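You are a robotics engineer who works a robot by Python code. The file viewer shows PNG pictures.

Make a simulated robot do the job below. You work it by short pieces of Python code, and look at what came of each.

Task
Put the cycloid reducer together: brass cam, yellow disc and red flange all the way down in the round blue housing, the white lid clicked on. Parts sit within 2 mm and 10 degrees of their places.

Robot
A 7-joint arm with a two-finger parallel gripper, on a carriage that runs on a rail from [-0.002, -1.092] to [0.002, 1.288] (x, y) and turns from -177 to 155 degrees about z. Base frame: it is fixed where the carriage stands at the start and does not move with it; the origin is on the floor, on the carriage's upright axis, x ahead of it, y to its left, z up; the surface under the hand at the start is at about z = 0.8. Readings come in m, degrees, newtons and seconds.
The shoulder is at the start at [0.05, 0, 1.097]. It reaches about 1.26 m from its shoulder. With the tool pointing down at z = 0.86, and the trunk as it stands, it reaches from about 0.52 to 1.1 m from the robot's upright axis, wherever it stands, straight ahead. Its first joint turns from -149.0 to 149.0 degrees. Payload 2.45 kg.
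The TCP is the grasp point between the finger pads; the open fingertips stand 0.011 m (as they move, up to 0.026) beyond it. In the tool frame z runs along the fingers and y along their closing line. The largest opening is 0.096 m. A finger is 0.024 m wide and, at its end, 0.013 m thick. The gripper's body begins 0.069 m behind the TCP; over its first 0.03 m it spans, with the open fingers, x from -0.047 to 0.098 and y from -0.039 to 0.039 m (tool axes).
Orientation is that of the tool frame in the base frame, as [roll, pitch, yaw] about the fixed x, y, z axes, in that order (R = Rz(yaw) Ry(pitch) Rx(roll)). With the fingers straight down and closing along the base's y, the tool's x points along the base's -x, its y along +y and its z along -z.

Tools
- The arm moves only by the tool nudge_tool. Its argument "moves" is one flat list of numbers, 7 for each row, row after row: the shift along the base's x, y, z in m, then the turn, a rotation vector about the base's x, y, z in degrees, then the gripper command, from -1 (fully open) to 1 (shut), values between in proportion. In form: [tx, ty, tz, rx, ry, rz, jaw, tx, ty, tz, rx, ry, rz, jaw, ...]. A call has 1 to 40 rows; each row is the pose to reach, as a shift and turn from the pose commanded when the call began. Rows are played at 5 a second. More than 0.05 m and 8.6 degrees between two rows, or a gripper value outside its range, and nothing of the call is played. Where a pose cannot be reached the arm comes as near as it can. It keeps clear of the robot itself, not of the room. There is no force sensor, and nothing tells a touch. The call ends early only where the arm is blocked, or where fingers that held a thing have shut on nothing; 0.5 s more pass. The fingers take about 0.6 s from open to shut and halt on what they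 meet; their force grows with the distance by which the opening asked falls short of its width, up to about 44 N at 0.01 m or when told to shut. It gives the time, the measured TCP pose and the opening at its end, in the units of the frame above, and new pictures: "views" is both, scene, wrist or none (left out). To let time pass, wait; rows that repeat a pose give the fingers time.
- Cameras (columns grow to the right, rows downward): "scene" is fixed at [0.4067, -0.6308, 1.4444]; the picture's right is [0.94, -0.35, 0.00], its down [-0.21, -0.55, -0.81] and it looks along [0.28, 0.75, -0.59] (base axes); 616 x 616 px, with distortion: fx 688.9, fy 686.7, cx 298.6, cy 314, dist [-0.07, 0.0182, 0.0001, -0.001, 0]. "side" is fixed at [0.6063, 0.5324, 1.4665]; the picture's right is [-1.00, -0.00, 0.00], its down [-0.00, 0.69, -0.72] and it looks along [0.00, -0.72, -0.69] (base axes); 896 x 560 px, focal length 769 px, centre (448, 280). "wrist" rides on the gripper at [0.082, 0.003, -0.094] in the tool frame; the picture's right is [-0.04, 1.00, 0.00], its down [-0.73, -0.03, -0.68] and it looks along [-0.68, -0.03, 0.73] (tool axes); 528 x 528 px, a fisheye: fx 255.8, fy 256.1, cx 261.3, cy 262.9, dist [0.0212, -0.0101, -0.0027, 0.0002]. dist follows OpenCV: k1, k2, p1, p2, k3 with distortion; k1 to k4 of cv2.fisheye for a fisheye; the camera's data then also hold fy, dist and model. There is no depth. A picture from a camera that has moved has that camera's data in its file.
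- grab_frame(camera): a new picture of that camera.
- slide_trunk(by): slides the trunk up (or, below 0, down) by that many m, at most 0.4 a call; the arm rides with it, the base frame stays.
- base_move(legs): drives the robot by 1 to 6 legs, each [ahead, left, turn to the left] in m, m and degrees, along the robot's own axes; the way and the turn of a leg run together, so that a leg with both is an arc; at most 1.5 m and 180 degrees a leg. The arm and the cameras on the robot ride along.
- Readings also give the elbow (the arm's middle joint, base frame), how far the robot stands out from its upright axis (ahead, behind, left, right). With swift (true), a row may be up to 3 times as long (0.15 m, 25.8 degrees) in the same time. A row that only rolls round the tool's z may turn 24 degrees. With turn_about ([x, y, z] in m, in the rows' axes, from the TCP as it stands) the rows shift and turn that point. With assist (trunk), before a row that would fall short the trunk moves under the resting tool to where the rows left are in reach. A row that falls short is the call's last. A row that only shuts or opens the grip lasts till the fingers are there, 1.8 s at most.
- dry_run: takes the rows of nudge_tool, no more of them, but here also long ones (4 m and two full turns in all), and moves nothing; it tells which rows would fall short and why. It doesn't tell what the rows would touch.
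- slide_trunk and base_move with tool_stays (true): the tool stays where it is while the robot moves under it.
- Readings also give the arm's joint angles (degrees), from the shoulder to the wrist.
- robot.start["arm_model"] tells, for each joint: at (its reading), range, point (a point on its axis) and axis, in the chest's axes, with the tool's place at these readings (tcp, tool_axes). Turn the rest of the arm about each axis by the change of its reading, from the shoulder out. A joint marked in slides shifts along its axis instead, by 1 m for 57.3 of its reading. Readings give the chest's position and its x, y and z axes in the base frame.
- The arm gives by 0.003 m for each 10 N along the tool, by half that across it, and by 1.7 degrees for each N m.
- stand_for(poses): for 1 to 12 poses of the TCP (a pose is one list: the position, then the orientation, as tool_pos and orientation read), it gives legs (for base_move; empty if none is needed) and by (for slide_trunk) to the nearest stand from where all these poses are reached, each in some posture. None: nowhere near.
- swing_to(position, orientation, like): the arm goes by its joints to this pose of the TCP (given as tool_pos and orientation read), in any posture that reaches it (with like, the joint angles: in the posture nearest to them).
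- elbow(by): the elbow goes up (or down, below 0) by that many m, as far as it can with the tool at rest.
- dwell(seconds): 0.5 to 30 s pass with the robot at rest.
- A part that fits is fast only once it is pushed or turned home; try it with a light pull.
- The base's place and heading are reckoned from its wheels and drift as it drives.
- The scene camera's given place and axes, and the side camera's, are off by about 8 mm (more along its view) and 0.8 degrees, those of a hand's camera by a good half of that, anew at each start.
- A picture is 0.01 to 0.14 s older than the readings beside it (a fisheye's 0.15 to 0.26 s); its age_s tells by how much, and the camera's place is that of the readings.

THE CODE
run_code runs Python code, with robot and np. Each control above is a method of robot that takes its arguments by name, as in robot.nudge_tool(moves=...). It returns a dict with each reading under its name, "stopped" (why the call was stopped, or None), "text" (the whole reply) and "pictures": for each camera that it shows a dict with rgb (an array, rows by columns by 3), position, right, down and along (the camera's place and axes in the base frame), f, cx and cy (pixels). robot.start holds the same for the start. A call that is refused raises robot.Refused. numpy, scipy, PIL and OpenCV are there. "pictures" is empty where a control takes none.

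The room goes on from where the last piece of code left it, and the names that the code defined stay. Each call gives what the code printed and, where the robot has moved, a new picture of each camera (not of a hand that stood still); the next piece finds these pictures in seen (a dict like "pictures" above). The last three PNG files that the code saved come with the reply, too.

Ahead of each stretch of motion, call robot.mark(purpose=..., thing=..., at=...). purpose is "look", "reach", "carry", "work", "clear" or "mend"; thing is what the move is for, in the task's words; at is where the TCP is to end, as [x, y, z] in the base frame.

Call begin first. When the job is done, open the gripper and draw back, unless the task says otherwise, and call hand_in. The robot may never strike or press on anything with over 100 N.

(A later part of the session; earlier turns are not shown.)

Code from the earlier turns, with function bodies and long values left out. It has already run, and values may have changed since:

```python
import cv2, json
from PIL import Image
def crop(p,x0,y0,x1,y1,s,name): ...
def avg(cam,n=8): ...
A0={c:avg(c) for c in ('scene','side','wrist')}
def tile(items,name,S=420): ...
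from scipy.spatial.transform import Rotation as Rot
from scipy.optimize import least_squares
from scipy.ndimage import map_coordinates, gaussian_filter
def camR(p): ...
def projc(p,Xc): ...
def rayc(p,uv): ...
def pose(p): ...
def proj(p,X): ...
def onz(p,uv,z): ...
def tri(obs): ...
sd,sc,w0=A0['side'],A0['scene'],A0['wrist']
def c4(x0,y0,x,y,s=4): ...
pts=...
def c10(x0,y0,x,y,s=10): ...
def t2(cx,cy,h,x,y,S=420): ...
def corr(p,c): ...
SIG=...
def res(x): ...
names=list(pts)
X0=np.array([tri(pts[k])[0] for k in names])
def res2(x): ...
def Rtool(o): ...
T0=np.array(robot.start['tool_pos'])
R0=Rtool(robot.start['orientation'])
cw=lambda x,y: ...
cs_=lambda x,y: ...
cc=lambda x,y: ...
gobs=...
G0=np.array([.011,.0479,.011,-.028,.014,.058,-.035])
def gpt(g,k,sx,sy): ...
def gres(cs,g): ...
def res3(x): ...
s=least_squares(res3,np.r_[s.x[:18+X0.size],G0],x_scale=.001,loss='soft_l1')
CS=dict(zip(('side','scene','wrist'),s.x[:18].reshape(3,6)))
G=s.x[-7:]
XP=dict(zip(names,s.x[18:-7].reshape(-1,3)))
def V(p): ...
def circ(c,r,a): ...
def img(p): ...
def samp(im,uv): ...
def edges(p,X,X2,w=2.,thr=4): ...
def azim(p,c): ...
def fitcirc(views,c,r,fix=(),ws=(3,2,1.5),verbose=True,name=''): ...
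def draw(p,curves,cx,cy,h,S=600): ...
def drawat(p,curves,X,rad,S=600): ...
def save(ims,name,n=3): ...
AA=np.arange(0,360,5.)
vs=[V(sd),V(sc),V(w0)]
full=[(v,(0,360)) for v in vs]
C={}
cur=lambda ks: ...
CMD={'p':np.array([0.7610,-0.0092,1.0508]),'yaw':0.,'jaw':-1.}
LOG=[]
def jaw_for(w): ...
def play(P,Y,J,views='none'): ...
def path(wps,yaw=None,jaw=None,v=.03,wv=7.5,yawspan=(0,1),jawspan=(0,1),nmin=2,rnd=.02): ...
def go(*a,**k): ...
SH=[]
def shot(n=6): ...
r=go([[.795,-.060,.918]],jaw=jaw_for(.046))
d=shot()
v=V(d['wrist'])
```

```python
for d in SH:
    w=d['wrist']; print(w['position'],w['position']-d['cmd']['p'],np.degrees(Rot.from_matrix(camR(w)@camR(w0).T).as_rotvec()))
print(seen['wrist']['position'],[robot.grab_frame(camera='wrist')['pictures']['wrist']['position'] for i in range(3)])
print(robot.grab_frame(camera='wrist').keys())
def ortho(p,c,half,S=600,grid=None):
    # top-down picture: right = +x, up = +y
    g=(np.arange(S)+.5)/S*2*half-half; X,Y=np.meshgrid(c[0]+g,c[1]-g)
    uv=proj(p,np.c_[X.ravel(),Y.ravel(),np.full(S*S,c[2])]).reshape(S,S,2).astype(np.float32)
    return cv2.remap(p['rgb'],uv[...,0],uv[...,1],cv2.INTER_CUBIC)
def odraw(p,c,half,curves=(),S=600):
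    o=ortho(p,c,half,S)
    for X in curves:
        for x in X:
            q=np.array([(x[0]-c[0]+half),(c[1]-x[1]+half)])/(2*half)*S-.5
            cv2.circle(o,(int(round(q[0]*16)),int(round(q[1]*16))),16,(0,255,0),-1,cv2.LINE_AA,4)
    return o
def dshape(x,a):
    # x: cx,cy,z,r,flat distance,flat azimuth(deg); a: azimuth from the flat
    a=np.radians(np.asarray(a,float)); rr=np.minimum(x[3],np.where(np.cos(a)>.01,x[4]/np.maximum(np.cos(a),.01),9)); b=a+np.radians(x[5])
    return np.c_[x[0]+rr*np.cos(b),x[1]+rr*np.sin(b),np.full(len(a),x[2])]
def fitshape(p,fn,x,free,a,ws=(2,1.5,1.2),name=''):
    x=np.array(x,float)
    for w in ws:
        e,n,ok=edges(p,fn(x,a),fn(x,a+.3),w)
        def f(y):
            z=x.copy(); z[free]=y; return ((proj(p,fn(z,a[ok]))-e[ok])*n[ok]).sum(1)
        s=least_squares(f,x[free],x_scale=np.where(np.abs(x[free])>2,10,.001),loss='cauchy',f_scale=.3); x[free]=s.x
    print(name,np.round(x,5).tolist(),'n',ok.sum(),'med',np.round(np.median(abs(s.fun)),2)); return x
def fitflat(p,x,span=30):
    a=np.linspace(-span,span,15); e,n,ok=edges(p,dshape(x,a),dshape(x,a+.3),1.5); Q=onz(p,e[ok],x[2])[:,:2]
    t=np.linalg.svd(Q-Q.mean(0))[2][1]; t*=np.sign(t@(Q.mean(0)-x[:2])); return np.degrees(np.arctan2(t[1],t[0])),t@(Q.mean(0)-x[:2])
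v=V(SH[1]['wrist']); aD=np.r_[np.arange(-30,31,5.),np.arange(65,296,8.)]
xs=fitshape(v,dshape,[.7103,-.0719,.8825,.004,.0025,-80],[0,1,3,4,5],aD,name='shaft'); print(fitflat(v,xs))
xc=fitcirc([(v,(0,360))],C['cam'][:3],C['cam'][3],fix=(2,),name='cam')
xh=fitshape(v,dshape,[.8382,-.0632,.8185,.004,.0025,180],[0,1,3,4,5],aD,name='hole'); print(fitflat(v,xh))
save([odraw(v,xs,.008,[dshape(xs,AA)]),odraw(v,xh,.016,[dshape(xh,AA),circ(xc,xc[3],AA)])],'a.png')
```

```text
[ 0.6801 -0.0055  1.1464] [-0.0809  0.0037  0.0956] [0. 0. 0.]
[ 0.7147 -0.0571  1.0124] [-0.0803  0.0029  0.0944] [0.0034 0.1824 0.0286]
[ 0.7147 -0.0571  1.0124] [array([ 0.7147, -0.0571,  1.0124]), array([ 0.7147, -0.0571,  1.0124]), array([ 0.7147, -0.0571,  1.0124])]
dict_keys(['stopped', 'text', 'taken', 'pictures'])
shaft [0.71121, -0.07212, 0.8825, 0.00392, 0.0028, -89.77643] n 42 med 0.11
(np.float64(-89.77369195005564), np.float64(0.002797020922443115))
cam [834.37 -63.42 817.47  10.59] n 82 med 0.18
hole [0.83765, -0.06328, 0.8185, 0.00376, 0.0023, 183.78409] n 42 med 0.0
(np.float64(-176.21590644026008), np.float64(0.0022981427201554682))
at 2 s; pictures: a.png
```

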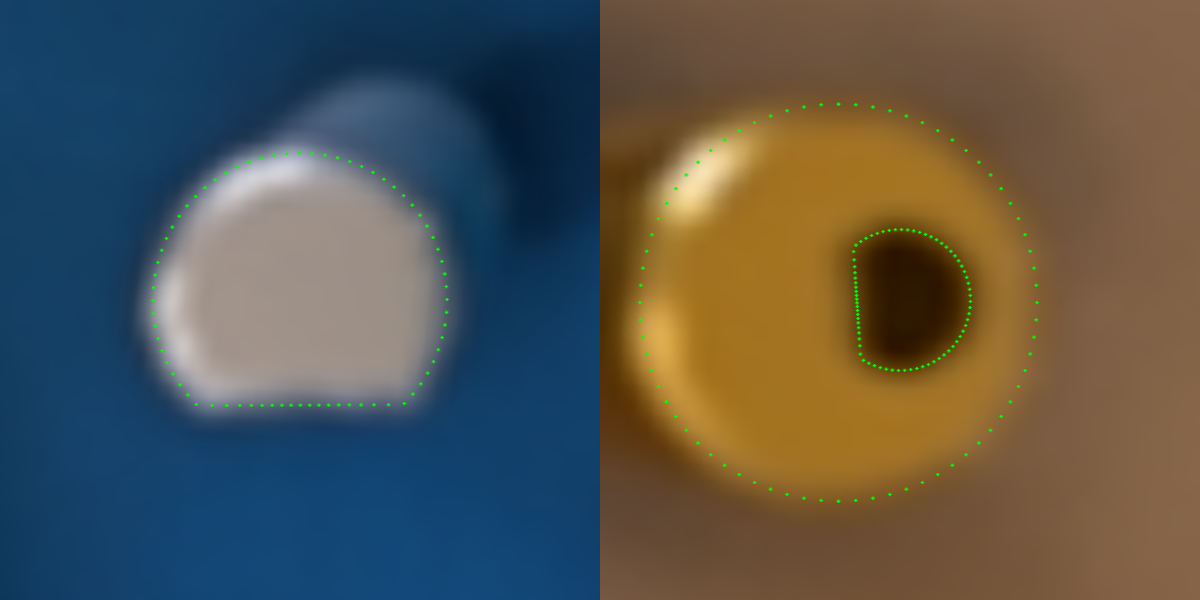

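```python
from scipy.ndimage import spline_filter
LIN={}
def lin(p):
    key=(p['cam'],p['k'])
    if key not in LIN:
        im=(img(p)/255.)**2.2*255; LIN[key]=[spline_filter(im[...,k],3) for k in range(3)]
    return LIN[key]
def edges(p,X,X2,w=2.,thr=2.):
    u=proj(p,X); t=proj(p,X2)-u; t/=np.linalg.norm(t,axis=1,keepdims=True); n=np.c_[t[:,1],-t[:,0]]
    d=np.arange(-w-.5,w+.51,.1); uv=u[:,None]+d[None,:,None]*n[:,None]
    pr=np.stack([map_coordinates(c,[uv[...,1],uv[...,0]],order=3,mode='nearest',prefilter=False) for c in lin(p)],-1)
    g=np.linalg.norm(pr[:,10:]-pr[:,:-10],axis=2); dd=d[5:-5]; i=g.argmax(1); H,W=p['rgb'].shape[:2]
    ok=(i>0)&(i<len(dd)-1)&(g.max(1)>thr)&(u[:,0]>4)&(u[:,1]>4)&(u[:,0]<W-5)&(u[:,1]<H-5)
    if p['cam']=='wrist': ok&=np.hypot(u[:,0]-p['cx'],u[:,1]-p['cy'])<278
    j=np.clip(i,1,len(dd)-2); k=np.arange(len(j)); a,b,c=g[k,j-1],g[k,j],g[k,j+1]
    off=dd[j]+.1*np.clip(.5*(a-c)/np.minimum(a-2*b+c,-1e-9),-1,1)
    return u+off[:,None]*n,n,ok
M=dict(hx=.7101,hy=-.0716,rimz=.879,ro=.049,ri=.0425,flz=.853,shz=.8825,shr=.004,shf=.0027,sha=-90.,
 lx=.7896,ly=.0733,lz=.8102,lr=.05,lhz=.8222,lhr=.0177,lir=.0113,
 dx=.6486,dy=.0486,dhz=.8206,dhr=.0141,dir=.011,dz=.811,dR=.02,dr=.0055,da=-10.5,
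 fx=.7864,fy=-.2146,fz=.8462,fr=.010,fpz=.8214,fpr=.0266,cx=.8346,cy=-.0631,cz=.8175,cr=.0108)
def rng(*rs,st=4.): return np.concatenate([np.arange(a,b,st) for a,b in rs])
def mk(x,y,z,r): return lambda m,a:circ((m[x],m[y],m[z]),m[r],a)
def holef(i): return lambda m,a:circ((m['dx']+m['dR']*np.cos(np.radians(m['da']+60*i)),m['dy']+m['dR']*np.sin(np.radians(m['da']+60*i)),m['dz']),m['dr'],a)
F={'rimo':(mk('hx','hy','rimz','ro'),rng((0,360),st=3)),'rimi':(mk('hx','hy','rimz','ri'),rng((0,360),st=4)),
 'lid':(mk('lx','ly','lz','lr'),rng((85,276))),'lidh':(mk('lx','ly','lhz','lhr'),rng((0,360),st=10)),'lidi':(mk('lx','ly','lhz','lir'),rng((0,360),st=10)),
 'dh':(mk('dx','dy','dhz','dhr'),rng((0,360),st=15)),'di':(mk('dx','dy','dhz','dir'),rng((0,360),st=10)),
 'ft':(mk('fx','fy','fz','fr'),rng((90,271),st=12)),'fp':(mk('fx','fy','fpz','fpr'),rng((88,140),(220,273),st=6)),
 'cam':(mk('cx','cy','cz','cr'),rng((0,360),st=15)),
 'shaft':(lambda m,a:dshape([m['hx'],m['hy'],m['shz'],m['shr'],m['shf'],m['sha']],a),None)}
for i in range(6): F['hole%d'%i]=(holef(i),rng((0,360),st=30))
HOLES=['hole%d'%i for i in range(6)]
USE=[(sd,['rimo','rimi','lid','lidh','lidi','di','ft','fp']+HOLES[:4]),(sc,['rimo','rimi','lid','lidh','lidi','di','ft','fp']+HOLES[3:]+HOLES[:1]),
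 (w0,['rimo','rimi','lid','lidh','lidi','di','ft','fp']+HOLES),(SH[1]['wrist'],['rimo','rimi','lid','lidh','lidi','ft','fp','shaft'])]
PV={}; INTR=np.zeros(4)
SIG['wrist']=np.r_[[np.radians(.6)]*3,.006,.006,.02]
def view(p,cs,pv,intr):
    q=corr(p,cs[p['cam']])
    if p['cam']=='wrist':
        e=pv.get(p['k'])
        if e is not None:
            T=SH[p['k']]['cmd']['p']; dR=Rot.from_rotvec(e[:3]).as_matrix(); q['R']=dR@q['R']; q['C']=T+dR@(q['C']-T)+e[3:]
        q['f']=p['f']*(1+intr[0]); q['fy']=p['fy']*(1+intr[0]); q['cx']=p['cx']+intr[1]*256; q['cy']=p['cy']+intr[2]*256; q['dist']=p['dist']+np.array([intr[3],0,0,0])
    return q
def V(p): return view(p,CS,PV,INTR)
def BA(ws=(2.5,1.5),spv=(.03,.0003),sintr=(.002,.002,.002,.001),show=True):
    global CS,PV,INTR,G
    ks=list(M); wk=[p['k'] for p,_ in USE if p['cam']=='wrist']
    for w in ws:
        E=[]
        for p,fs in USE:
            v=V(p)
            for f in fs:
                fn,a=F[f]; a=aD if a is None else a+azim(v,fn(M,AA).mean(0))
                e,n,ok=edges(v,fn(M,a),fn(M,a+.3),w if p['k']>0 else min(w,1.5))
                if ok.sum(): E.append((p,f,a[ok],e[ok],n[ok]))
        def un(x):
            cs=dict(zip(('side','scene','wrist'),x[:18].reshape(3,6))); g=x[18:25]; intr=x[25:29]; m=dict(zip(ks,x[29:29+len(ks)])); pv=dict(zip(wk,x[29+len(ks):].reshape(-1,6))); return cs,g,intr,m,pv
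        x0=np.r_[CS['side'],CS['scene'],CS['wrist'],G,INTR,[M[k] for k in ks],np.concatenate([PV.get(k,np.zeros(6)) for k in wk])]
        m0=np.array([M[k] for k in ks]); sm=np.where(abs(m0)>2,10,.01)
        rob=lambda r:np.sign(r)*np.sqrt(2*np.log1p(r*r/2))
        def f(x,det=False):
            cs,g,intr,m,pv=un(x); vv={id(p):view(p,cs,pv,intr) for p,_ in USE}
            re=[((proj(vv[id(p)],F[f][0](m,a))-e)*n).sum(1) for p,f,a,e,n in E]
            rg=np.concatenate([(proj(vv[id(p)],TT(0,pv)+R0@gpt(g,k,sx,sy))[0]-uv) for k,sx,sy,p,uv in gobs])
            if det: return re,rg
            return np.concatenate([rob(np.concatenate(re)/.2)*.5,rob(rg/.6),[(g[1]-.0479)/.0005,(g[2]-.011)/.0007],intr/np.array(sintr),(np.array([m[k] for k in ks])-m0)/sm]+[cs[k]/SIG[k] for k in cs]+[e/np.r_[[np.radians(spv[0])]*3,[spv[1]]*3] for e in pv.values()])
        s=least_squares(f,x0,x_scale=np.where(abs(x0)>2,1,.001),max_nfev=25)
        CS,G,INTR,m,PV=un(s.x); M.update(m)
    if show:
        for k in CS: print(k,np.round(np.degrees(CS[k][:3]),2),np.round(CS[k][3:]*1000,2))
        print('G',G*1000,'intr',INTR,'cost',s.cost)
        for k in PV: print('pv',k,np.round(np.degrees(PV[k][:3]),3),np.round(PV[k][3:]*1000,2))
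        print({k:round(float(v*(1000 if abs(v)<2 else 1)),2) for k,v in M.items()})
        re,rg=f(s.x,True); print([(p['cam'][:2]+str(p['k']),f_,len(r),round(float(np.median(abs(r))),2)) for (p,f_,*_),r in zip(E,re)]); print(np.round(rg,1))
MOUNT=np.array([.0815,.003,-.0945])
def TT(k,pv): return SH[0]['cmd']['p']+pv.get(0,np.zeros(6))[3:]
import time; t=time.time(); BA(); print(time.time()-t)
```

```text
side [-0.02  0.13 -0.05] [-1.14  7.45 -6.82]
scene [ 0.35 -0.17 -0.42] [-0.11  0.12 -7.31]
wrist [0.23 0.06 0.23] [-1.36 -8.47 19.69]
G [ 11.6833  48.3267  10.8391 -32.0018  12.3941  61.1215 -35.1465] intr [-0.0001  0.0005  0.     -0.0007] cost 131.57774764544016
pv 0 [-0.009  0.003  0.002] [-0.26 -0.11 -0.13]
pv 1 [ 0.009 -0.003 -0.003] [0.25 0.1  0.14]
{'hx': 710.11, 'hy': -72.59, 'rimz': 875.7, 'ro': 49.97, 'ri': 43.43, 'flz': 853.0, 'shz': 879.0, 'shr': 3.89, 'shf': 2.74, 'sha': -90.66, 'lx': 791.2, 'ly': 74.51, 'lz': 807.82, 'lr': 49.89, 'lhz': 818.72, 'lhr': 17.94, 'lir': 11.71, 'dx': 648.34, 'dy': 49.51, 'dhz': 815.94, 'dhr': 14.1, 'dir': 11.38, 'dz': 805.9, 'dR': 20.46, 'dr': 5.89, 'da': -10.32, 'fx': 787.34, 'fy': -217.34, 'fz': 843.84, 'fr': 10.29, 'fpz': 818.59, 'fpr': 27.17, 'cx': 834.6, 'cy': -63.1, 'cz': 817.5, 'cr': 10.8}
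[('si0', 'rimo', 118, 0.09), ('si0', 'rimi', 89, 0.12), ('si0', 'lid', 48, 0.08), ('si0', 'lidh', 36, 0.1), ('si0', 'lidi', 36, 0.08), ('si0', 'di', 35, 0.07), ('si0', 'ft', 16, 0.19), ('si0', 'fp', 18, 0.09), ('si0', 'hole0', 12, 0.09), ('si0', 'hole1', 12, 0.04), ('si0', 'hole2', 12, 0.12), ('si0', 'hole3', 11, 0.04), ('sc0', 'rimo', 117, 0.12), ('sc0', 'rimi', 89, 0.07), ('sc0', 'lid', 48, 0.07), ('sc0', 'lidh', 32, 0.11), ('sc0', 'lidi', 36, 0.08), ('sc0', 'di', 35, 0.06), ('sc0', 'ft', 16, 0.36), ('sc0', 'fp', 17, 0.26), ('sc0', 'hole3', 12, 0.07), ('sc0', 'hole4', 12, 0.09), ('sc0', 'hole5', 12, 0.12), ('sc0', 'hole0', 11, 0.11), ('wr0', 'rimo', 104, 0.07), ('wr0', 'rimi', 90, 0.08), ('wr0', 'lid', 48, 0.07), ('wr0', 'lidh', 35, 0.08), ('wr0', 'lidi', 34, 0.08), ('wr0', 'di', 36, 0.06), ('wr0', 'ft', 16, 0.18), ('wr0', 'fp', 18, 0.14), ('wr0', 'hole0', 10, 0.05), ('wr0', 'hole1', 12, 0.07), ('wr0', 'hole2', 10, 0.12), ('wr0', 'hole3', 11, 0.05), ('wr0', 'hole4', 12, 0.1), ('wr0', 'hole5', 10, 0.1), ('wr1', 'rimo', 77, 0.07), ('wr1', 'rimi', 58, 0.08), ('wr1', 'lid', 48, 0.07), ('wr1', 'lidh', 34, 0.09), ('wr1', 'lidi', 36, 0.07), ('wr1', 'ft', 16, 0.13), ('wr1', 'fp', 18, 0.07), ('wr1', 'shaft', 42, 0.12)]
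[-0.3  0.  -0.1 -0.5  2.7 -0.4  3.2  2.5  0.   0.   0.1 -0.6 -3.2 -0.  -3.5  1.6  0.2  0.4 -0.  -0.5 -0.2 -0.5 -0.1  0.   0.3 -0.9 -0.5 -0.1 -0.4 -0.3  1.2
 -0.1  0.3 -0.4 -0.2  0.1  0.2 -0.1]
7.792484760284424
at 2 s; pictures: none, as the robot has not moved
```

```python
vv=[V(sd),V(sc),V(w0),V(SH[1]['wrist'])]
def fitshapeN(views,fn,x,free,a,ws=(2,1.5,1.2),name=''):
    x=np.array(x,float)
    for w in ws:
        E=[(p,*edges(p,fn(x,a),fn(x,a+.3),w)) for p in views]
        def f(y):
            z=x.copy(); z[free]=y; return np.concatenate([((proj(p,fn(z,a[ok]))-e[ok])*n[ok]).sum(1) for p,e,n,ok in E if ok.sum()])
        s=least_squares(f,x[free],x_scale=np.where(np.abs(x[free])>2,10,.001),loss='cauchy',f_scale=.3); x[free]=s.x
    print(name,np.round(x,5).tolist(),'n',len(s.fun),'med',np.round(np.median(abs(s.fun)),2)); return x
X,e=tri([(V(p),uv) for p,uv in pts['camhole']]+[(vv[3],(260.7,225.6))]); print(X,e)
xh=fitshapeN(vv,dshape,[X[0]-.0006,X[1],X[2],.004,.0027,183],[0,1,2,3,4,5],aD,name='hole',ws=(1.2,1.2))
camc=xh[:2]+.0035*np.array([np.cos(np.radians(183)),np.sin(np.radians(183))]); print(camc)
assert np.linalg.norm(camc-[.835,-.063])<.005 and .812<xh[2]<.82
r=go([[*camc,.875],[*camc,xh[2]-.010+.026]],yaw=2.,v=.025,rnd=.03)
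d=shot(); v=V(d['wrist'])
save([drawat(v,[dshape(xh,AA)],xh[:3],.035,650),odraw(v,xh,.02,[dshape(xh,AA)],650)],'a.png',2)
```

```text
[ 0.8403 -0.0632  0.8159] [array([ 0.1, -0.1]), array([0., 0.]), array([0.1, 0.3]), array([ 0.1, -0.4])]
hole [0.84006, -0.06332, 0.81566, 0.00416, 0.00301, 186.49186] n 168 med 0.06
[ 0.8366 -0.0635]
cmd {'p': array([ 0.8366, -0.0635,  0.8317]), 'yaw': 2.0, 'jaw': 0.04166666666666674} 
 got [0.837, -0.0637, 0.8319] [180.0, 0.0, -178.2] w 0.0457 stopped None t 3.9 err mm [ 0.4 -0.2  0.2]
shot 2 mount [ 0.0817  0.0043 -0.0948]
at 4 s; pictures: scene, wrist, side, a.png
```

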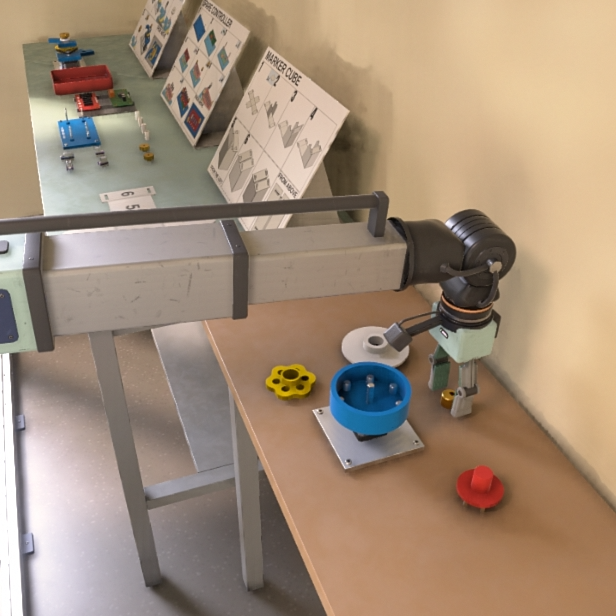

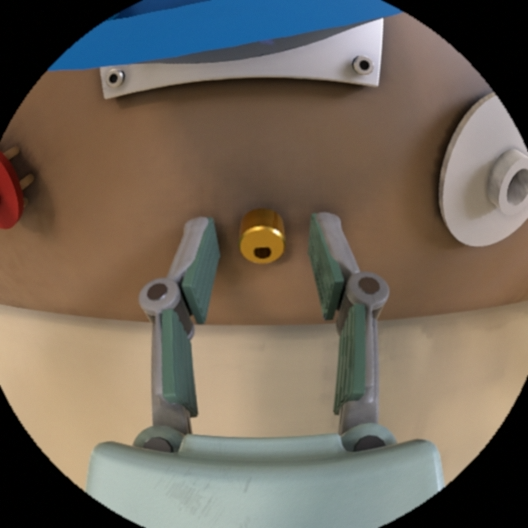

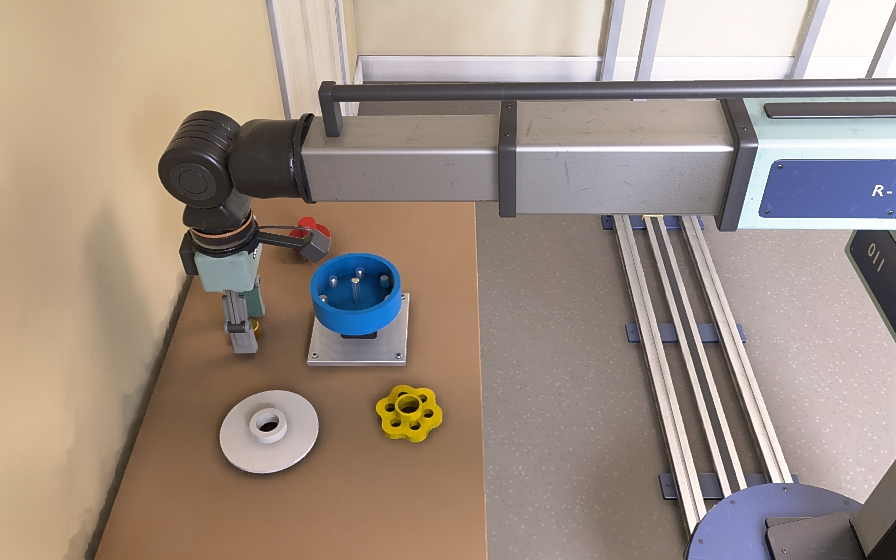

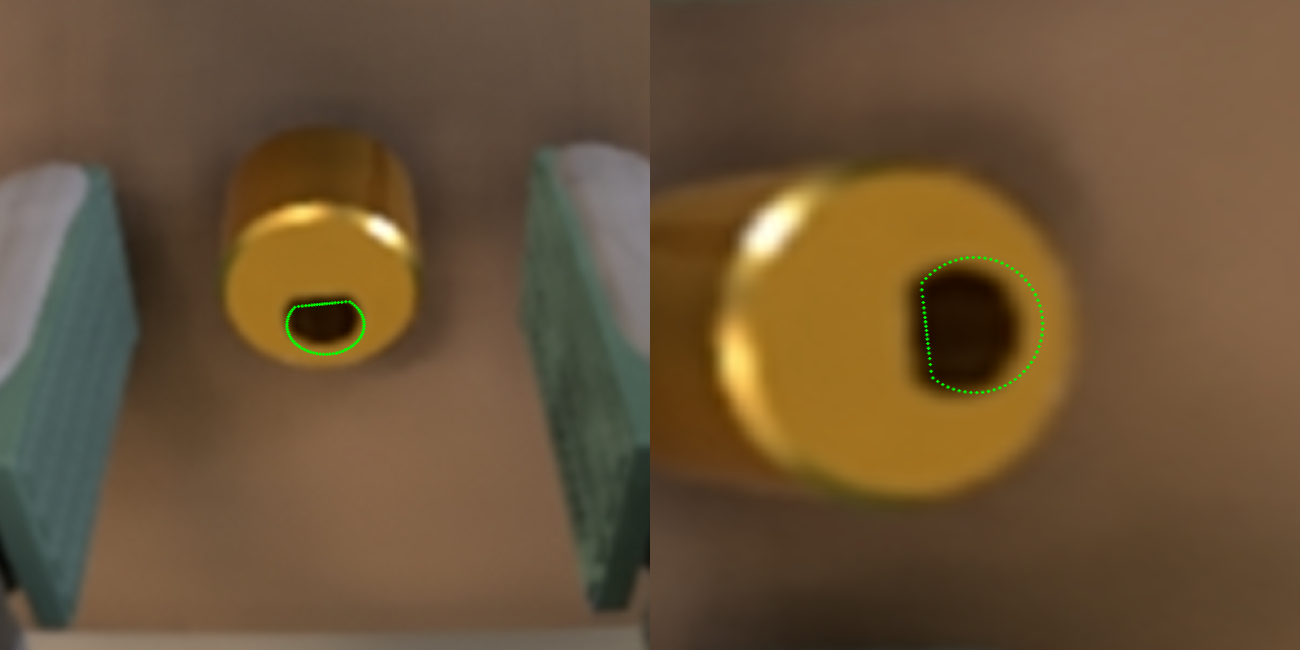

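```python
M.update(cx=.8395,cy=-.0634,cz=.8157,cr=.0042,cf=.003,ca=183.,px=.709,py=-.0722,pz=.8065,ph=.055,pa=0.)
F['chole']=(lambda m,a:dshape([m['cx'],m['cy'],m['cz'],m['cr'],m['cf'],m['ca']],a),None)
class Abs(np.ndarray):
    def __add__(s,o): return np.asarray(s)
def platef(i):
    def fn(m,a):
        t=np.radians(m['pa']+90*i); n=np.array([np.cos(t),np.sin(t),0]); s=np.array([-n[1],n[0],0])
        return np.array([m['hx'],m['hy'],m['pz']])+n*m['ph']+np.asarray(a)[:,None]*.001*s
    return fn
F['pl+x']=(platef(0),np.arange(-50,51,4.).view(Abs))
F['pl+xe']=(platef(0),np.arange(30,53,3.).view(Abs))
F['pl+y']=(platef(1),np.arange(-50,51,5.).view(Abs))
F['pl+ye']=(platef(1),np.arange(-53,-32,2.).view(Abs))
F['pl-ye']=(platef(3),np.arange(44,54,1.5).view(Abs))
F['pl-x']=(platef(2),np.arange(-52,0,4.).view(Abs))
for p,fs in USE: fs.append('chole')
USE[2][1].extend(['pl+y','pl-x','pl+xe'])
USE.append((SH[2]['wrist'],['chole','pl+x','pl+ye','pl-ye','lid','lidi']))
gobs=[g for g in gobs if g[0]!='root']
BA(ws=(3,2,1.5))
v=V(SH[2]['wrist'])
Image.fromarray(draw(v,[F[f][0](M,np.arange(-55,56,3.)) for f in('pl+x','pl+y','pl-ye')]+[F[f][0](M,AA) for f in ('chole','lid','lidi','lidh','fp','rimo')],264,200,264,1300)).save('a.png')
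```

```text
side [-0.01  0.15 -0.06] [-0.81  7.62 -7.53]
scene [ 0.31 -0.16 -0.4 ] [-0.8  -0.23 -8.24]
wrist [0.25 0.03 0.22] [-1.31 -8.52 19.34]
G [  11.8758   48.3088   10.8692 7275.0165   12.631    61.1735  -35.26  ] intr [ 0.0004  0.0005  0.0004 -0.001 ] cost 133.65543187192802
pv 0 [-0.015  0.001  0.004] [-0.45 -0.14 -0.15]
pv 1 [ 0.009 -0.001 -0.001] [ 0.03 -0.05 -0.07]
pv 2 [ 0.006  0.    -0.004] [0.42 0.18 0.23]
{'hx': 709.53, 'hy': -72.76, 'rimz': 875.59, 'ro': 50.03, 'ri': 43.48, 'flz': 853.0, 'shz': 878.75, 'shr': 3.89, 'shf': 2.75, 'sha': -90.88, 'lx': 790.73, 'ly': 74.41, 'lz': 807.49, 'lr': 49.95, 'lhz': 818.41, 'lhr': 17.96, 'lir': 11.73, 'dx': 647.7, 'dy': 49.43, 'dhz': 815.72, 'dhr': 14.1, 'dir': 11.39, 'dz': 805.67, 'dR': 20.48, 'dr': 5.89, 'da': -10.33, 'fx': 786.8, 'fy': -217.68, 'fz': 843.66, 'fr': 10.32, 'fpz': 818.4, 'fpr': 27.21, 'cx': 839.57, 'cy': -63.5, 'cz': 815.41, 'cr': 4.23, 'cf': 3.04, 'ca': 183.92, 'px': 709.0, 'py': -72.2, 'pz': 803.79, 'ph': 55.13, 'pa': -0.47}
[('si0', 'rimo', 118, 0.09), ('si0', 'rimi', 89, 0.12), ('si0', 'lid', 48, 0.09), ('si0', 'lidh', 36, 0.11), ('si0', 'lidi', 36, 0.08), ('si0', 'di', 35, 0.08), ('si0', 'ft', 16, 0.18), ('si0', 'fp', 18, 0.09), ('si0', 'hole0', 12, 0.09), ('si0', 'hole1', 12, 0.04), ('si0', 'hole2', 12, 0.12), ('si0', 'hole3', 12, 0.06), ('si0', 'chole', 42, 0.08), ('sc0', 'rimo', 117, 0.12), ('sc0', 'rimi', 89, 0.08), ('sc0', 'lid', 48, 0.06), ('sc0', 'lidh', 33, 0.1), ('sc0', 'lidi', 36, 0.07), ('sc0', 'di', 35, 0.07), ('sc0', 'ft', 16, 0.35), ('sc0', 'fp', 17, 0.25), ('sc0', 'hole3', 12, 0.08), ('sc0', 'hole4', 12, 0.1), ('sc0', 'hole5', 12, 0.12), ('sc0', 'hole0', 11, 0.11), ('sc0', 'chole', 42, 0.05), ('wr0', 'rimo', 104, 0.08), ('wr0', 'rimi', 90, 0.09), ('wr0', 'lid', 48, 0.06), ('wr0', 'lidh',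 35, 0.1), ('wr0', 'lidi', 34, 0.09), ('wr0', 'di', 36, 0.06), ('wr0', 'ft', 16, 0.16), ('wr0', 'fp', 18, 0.14), ('wr0', 'hole0', 10, 0.05), ('wr0', 'hole1', 12, 0.06), ('wr0', 'hole2', 10, 0.12), ('wr0', 'hole3', 11, 0.05), ('wr0', 'hole4', 12, 0.1), ('wr0', 'hole5', 10, 0.1), ('wr0', 'chole', 42, 0.1), ('wr0', 'pl+y', 21, 0.15), ('wr0', 'pl-x', 13, 0.12), ('wr0', 'pl+xe', 8, 0.21), ('wr1', 'rimo', 76, 0.07), ('wr1', 'rimi', 58, 0.09), ('wr1', 'lid', 48, 0.08), ('wr1', 'lidh', 34, 0.08), ('wr1', 'lidi', 36, 0.07), ('wr1', 'ft', 16, 0.14), ('wr1', 'fp', 18, 0.06), ('wr1', 'shaft', 42, 0.13), ('wr1', 'chole', 42, 0.07), ('wr2', 'chole', 42, 0.09), ('wr2', 'pl+x', 26, 0.1), ('wr2', 'pl+ye', 11, 0.06), ('wr2', 'pl-ye', 7, 0.07), ('wr2', 'lid', 19, 0.07), ('wr2', 'lidi', 19, 0.13)]
[-0.1 -0.1  0.3 -0.1 -0.2  0.  -0.2 -0.1  0.2  0.3 -0.  -0.5 -0.3 -0.3 -0.1 -0.   0.3 -0.9 -0.5 -0.1 -0.  -0.4 -0.2  0.   0.2 -0.1]
at 4 s; pictures: a.png
```

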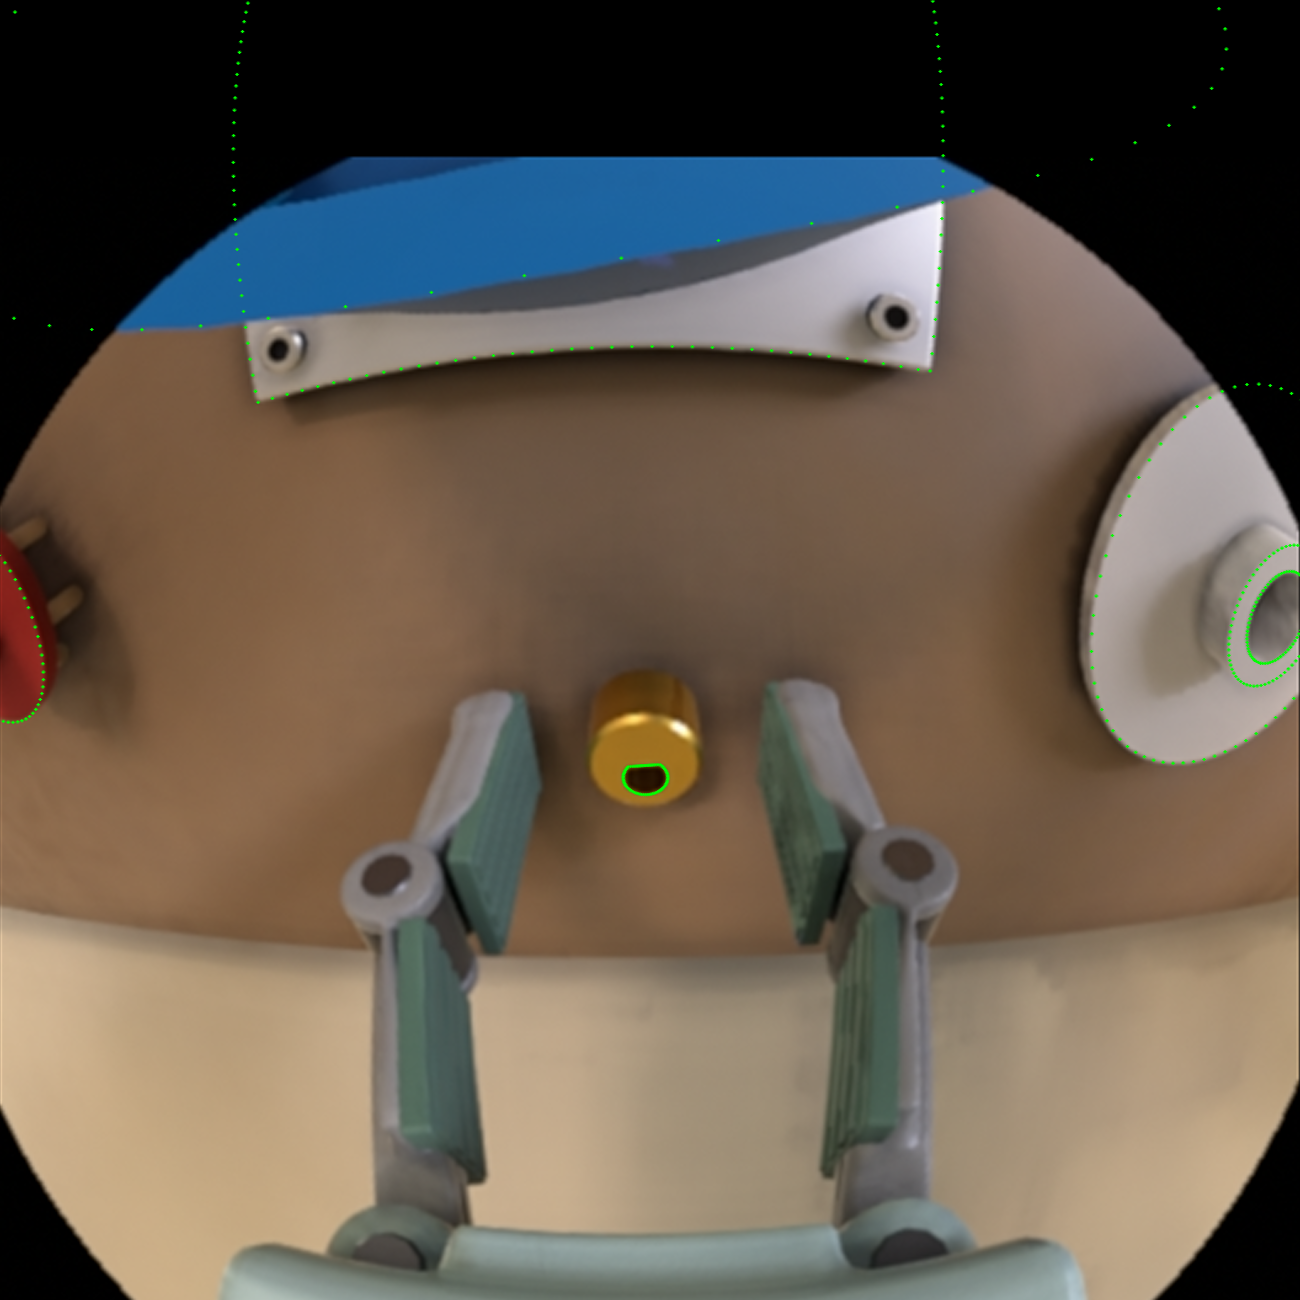

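```python
G[3]=-.032
r=play([CMD['p']]*3,[CMD['yaw']]*3,[jaw_for(.032),jaw_for(.021),jaw_for(.008)])
d=shot(); PV[3]=PV[2].copy(); v=V(d['wrist']); print(d['wrist']['position']-SH[2]['wrist']['position'])
xh=np.array([M[k] for k in('cx','cy','cz','cr','cf','ca')])
xh2=fitshapeN([V(SH[2]['wrist'])],dshape,xh,[0,1,3,4,5],aD,name='before')
xh3=fitshapeN([v],dshape,xh,[0,1,3,4,5],aD,name='after')
save([drawat(v,[dshape(xh3,AA)],xh[:3],.045,650),odraw(v,xh,.02,[dshape(xh3,AA)],650)],'a.png',2)
```

```text
cmd {'p': array([ 0.8366, -0.0635,  0.8317]), 'yaw': 2.0, 'jaw': 0.8333333333333334} 
 got [0.8372, -0.0637, 0.8319] [180.0, 0.0, -178.2] w 0.0222 stopped None t 5.4 err mm [ 0.6 -0.2  0.2]
shot 3 mount [ 0.0818  0.0043 -0.0948]
[0.0001 0.     0.    ]
before [0.83957, -0.06347, 0.81541, 0.00427, 0.00311, 181.10525] n 42 med 0.03
after [0.84043, -0.06304, 0.81541, 0.00423, 0.00323, 181.6869] n 42 med 0.03
at 5 s; pictures: scene, wrist, side, a.png
```

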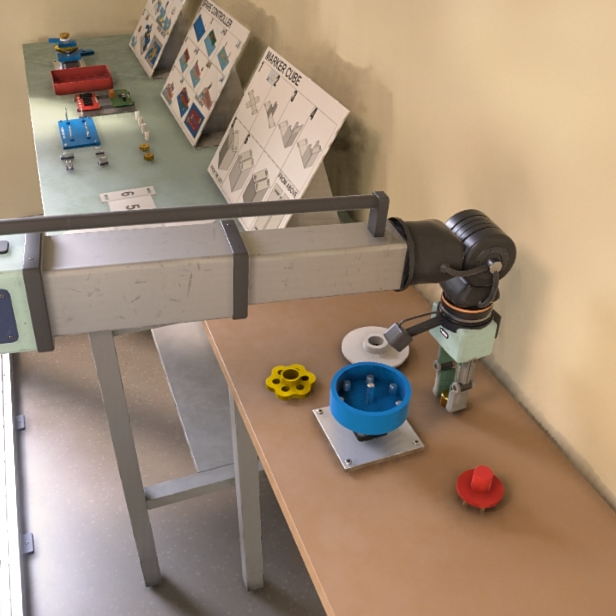

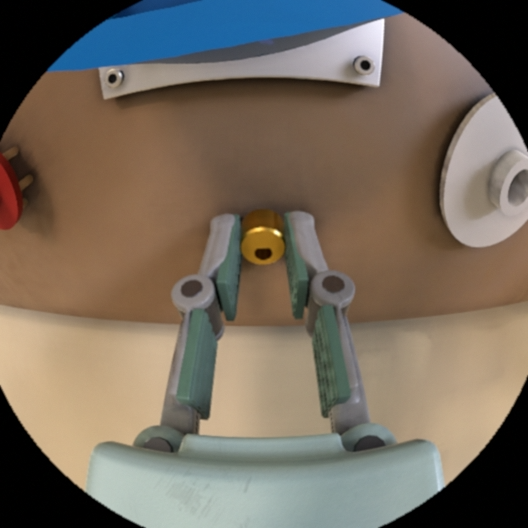

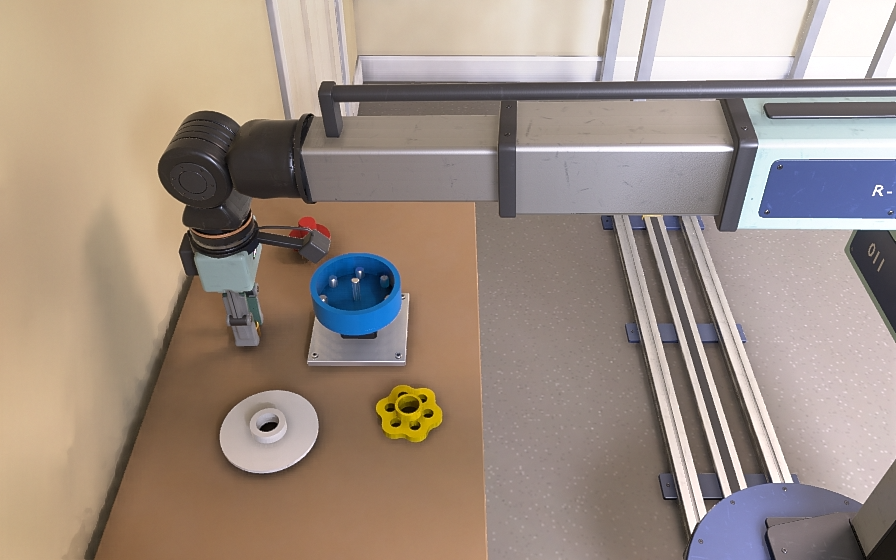

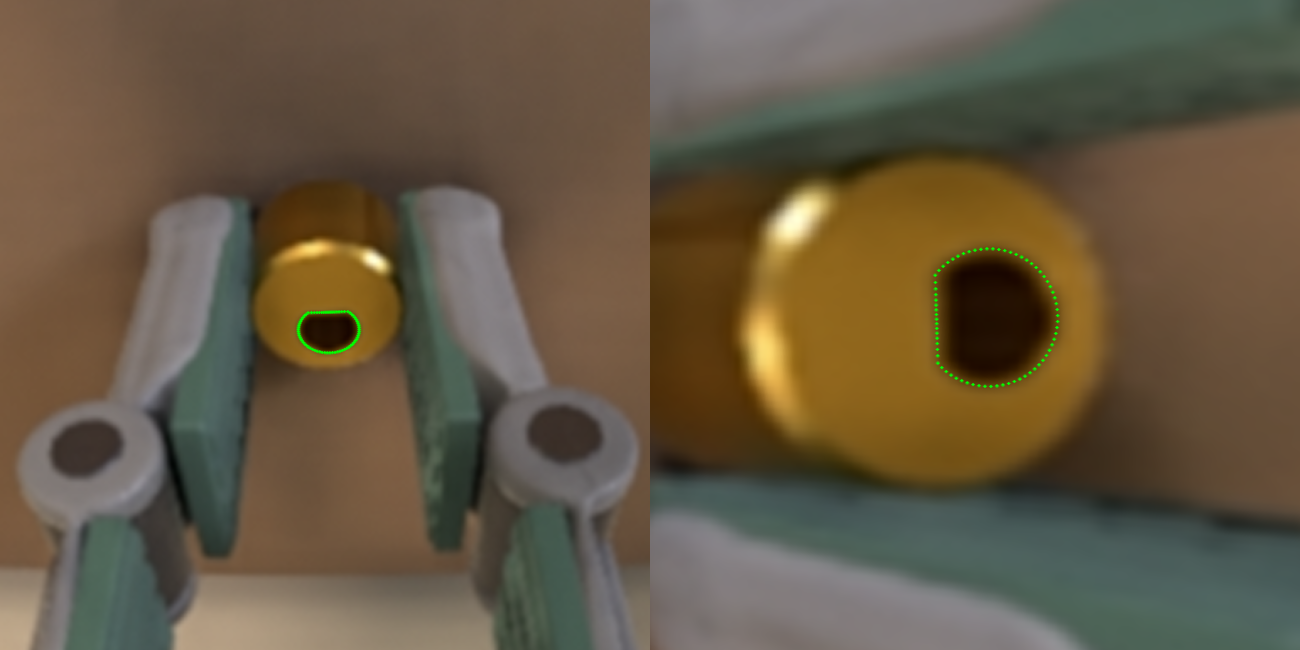

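```python
def localize(k,fs,ws=(3,2,1.5),spv=(.03,.0007),angs={}):
    p=SH[k]['wrist']; e0=PV.get(k,np.zeros(6)).copy()
    for w in ws:
        v=view(p,CS,{k:e0},INTR); E=[]
        for f in fs:
            fn,a=F[f]; a=aD if a is None else a+azim(v,fn(M,AA).mean(0))
            e,n,ok=edges(v,fn(M,a),fn(M,a+.3),w)
            if ok.sum(): E.append((fn(M,a[ok]),e[ok],n[ok]))
        X,e,n=[np.concatenate(z) for z in zip(*E)]
        rob=lambda r:np.sign(r)*np.sqrt(2*np.log1p(r*r/2))
        rr=lambda y:((proj(view(p,CS,{k:y},INTR),X)-e)*n).sum(1)
        s=least_squares(lambda y:np.r_[rob(rr(y)/.2)*.5,y/np.r_[[np.radians(spv[0])]*3,[spv[1]]*3]],e0,x_scale=.001); e0=s.x
    PV[k]=e0; print('pv',k,np.round(np.degrees(e0[:3]),3),np.round(e0[3:]*1000,2),'n',len(X),'med',np.round(np.median(abs(rr(e0))),2))
localize(3,['pl+x','pl+ye','pl-ye','lid','lidi'])
xh3=fitshapeN([V(SH[3]['wrist'])],dshape,xh3,[0,1,3,4,5],aD,name='after')
robot.mark(purpose='carry',thing='brass cam',at=[.7098,-.0757,.884])
p=CMD['p'].copy()
r=go([[p[0]-.003,p[1],.928],[.7098,-.0757,.928],[.7098,-.0757,.9185]],yaw=89.2,yawspan=(.12,.95),rnd=.04,v=.03,wv=8.2)
d=shot(); v=V(d['wrist'])
Image.fromarray(draw(v,[F[f][0](M,AA) for f in ('rimi','rimo','shaft','lid','lidi','di','fp')],264,240,200,1200)).save('a.png')
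```

```text
pv 3 [ 0.005 -0.004  0.   ] [ 0.33  0.14 -0.58] n 83 med 0.09
after [0.83964, -0.06309, 0.81541, 0.0042, 0.0032, 181.69413] n 42 med 0.03
cmd {'p': array([ 0.7098, -0.0757,  0.9185]), 'yaw': 89.2, 'jaw': 0.8333333333333334} 
 got [0.7453, -0.0735, 0.9275] [179.9, 0.0, -107.0] w 0.007 stopped stopped in row 14: the held thing left the tool; the commanded pose is now the measured one t 8.5 err mm [35.5  2.2  9. ]
shot 4 mount [ 0.0798  0.0034 -0.0955]
at 9 s; pictures: scene, wrist, side, a.png
```

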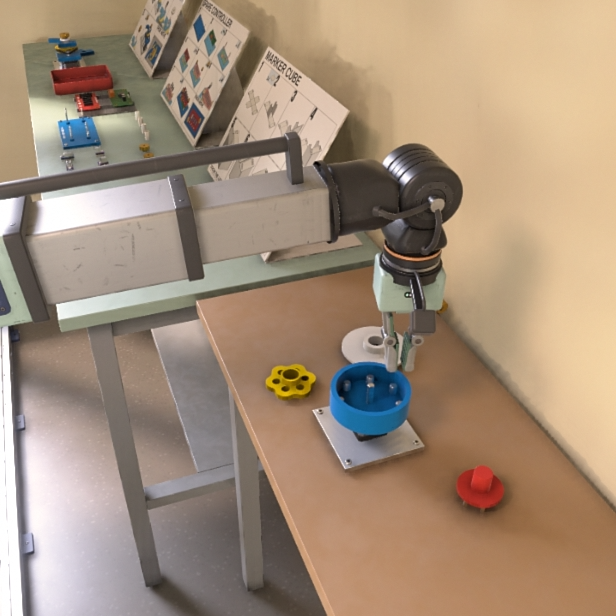

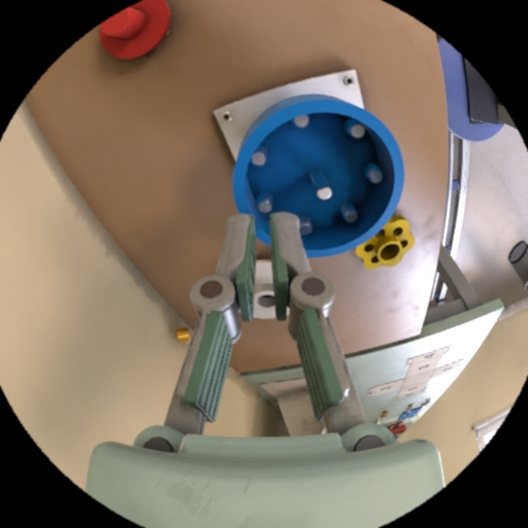

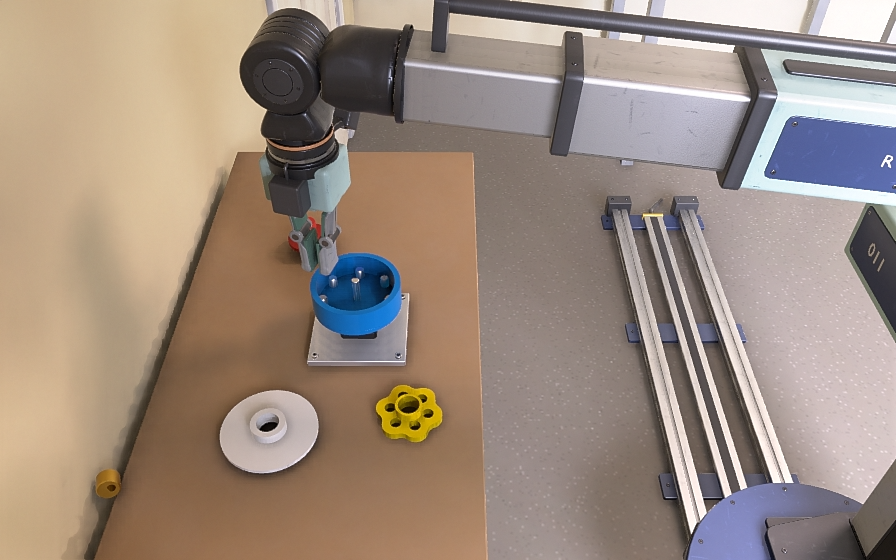

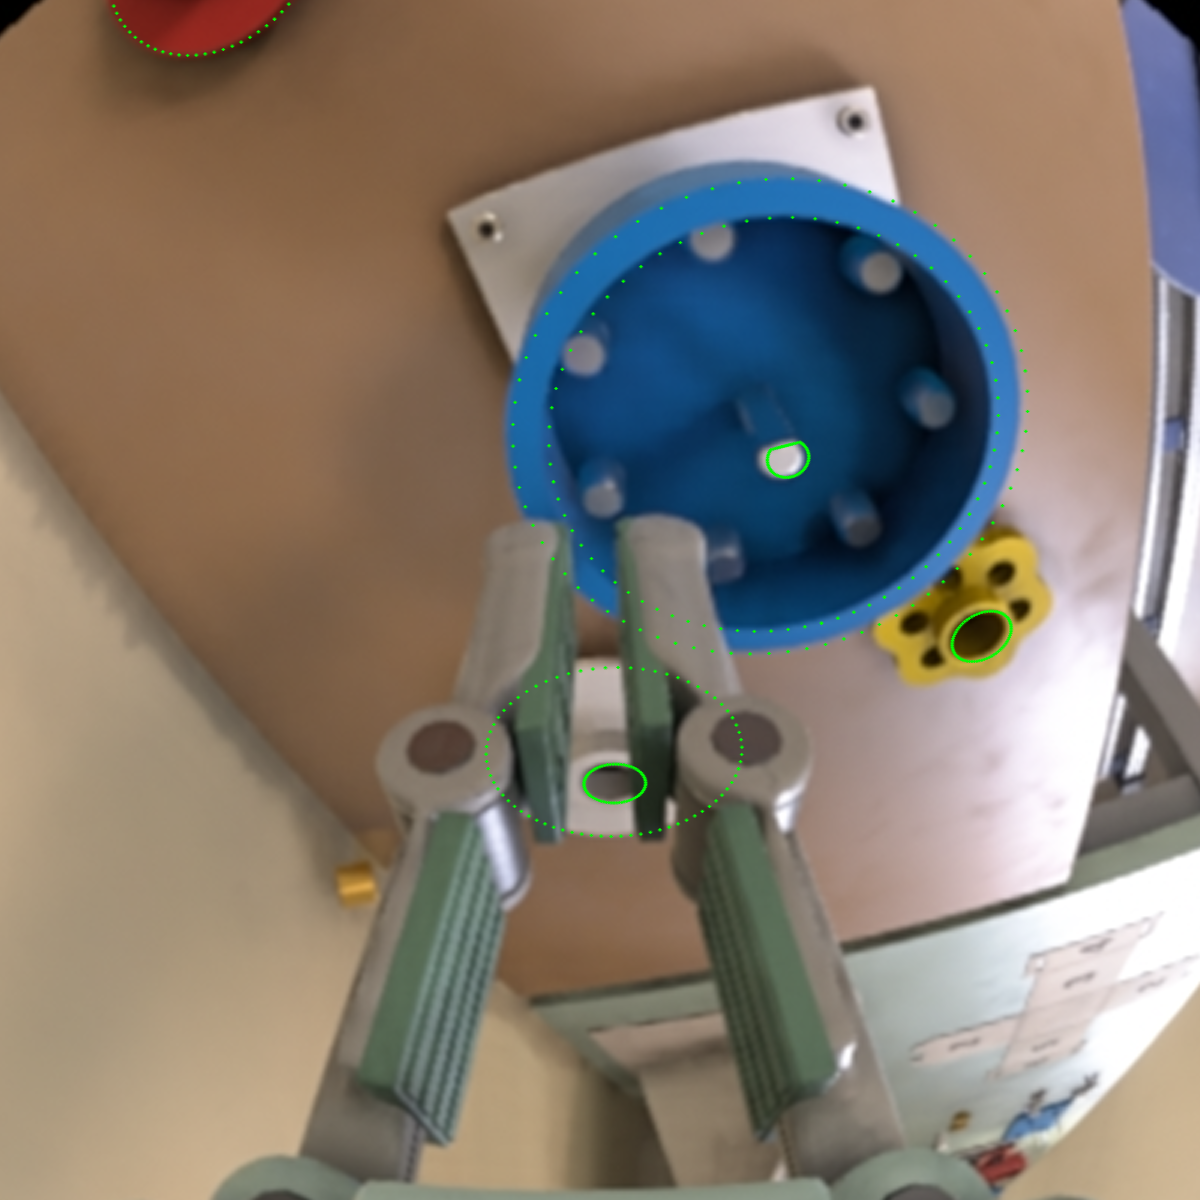

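```python
print(r['text'])
CMD.update(p=np.array(r['tool_pos']),yaw=(r['orientation'][2]-180)%360)
d4=SH[4]; d=shot()
tile([(d4['side'],108,483,40),(seen['side'],108,483,40),(d['side'],108,483,40),(d4['wrist'],183,335,30),(d['wrist'],183,335,30),(d['scene'],444,307,30)],'a.png')
Image.fromarray(d['side']['rgb']).save('b.png')
```

```text
t: 8.5
tool_pos: [0.7453, -0.0735, 0.9275]
orientation: [179.9, 0.0, -107.0]
grip_width: 0.007
joint angles: [5.9, 94.0, 7.3, 6.5, -0.1, -93.9, -78.8]
elbow: [0.6463, -0.0603, 1.1389]
joints allow a turn about the tool's z of: [250.0, -90.0]
trunk travel left (down, up): [-0.602, 0.108]
robot x, y, heading: [0.0003, 0.0013, 0.1]
stands out: [0.788, 0.267, 1.498, 1.302]
chest position: [-0.0005, 0.0001, 1.0957]
chest axes: [[1.0, 0.0, 0.0], [0.0, 1.0, 0.0], [0.0, 0.0, 1.0]]
stopped in row 14: the held thing left the tool; the commanded pose is now the measured one
shot 5 mount [ 0.0798  0.0034 -0.0955]
at 9 s; pictures: a.png, b.png
```

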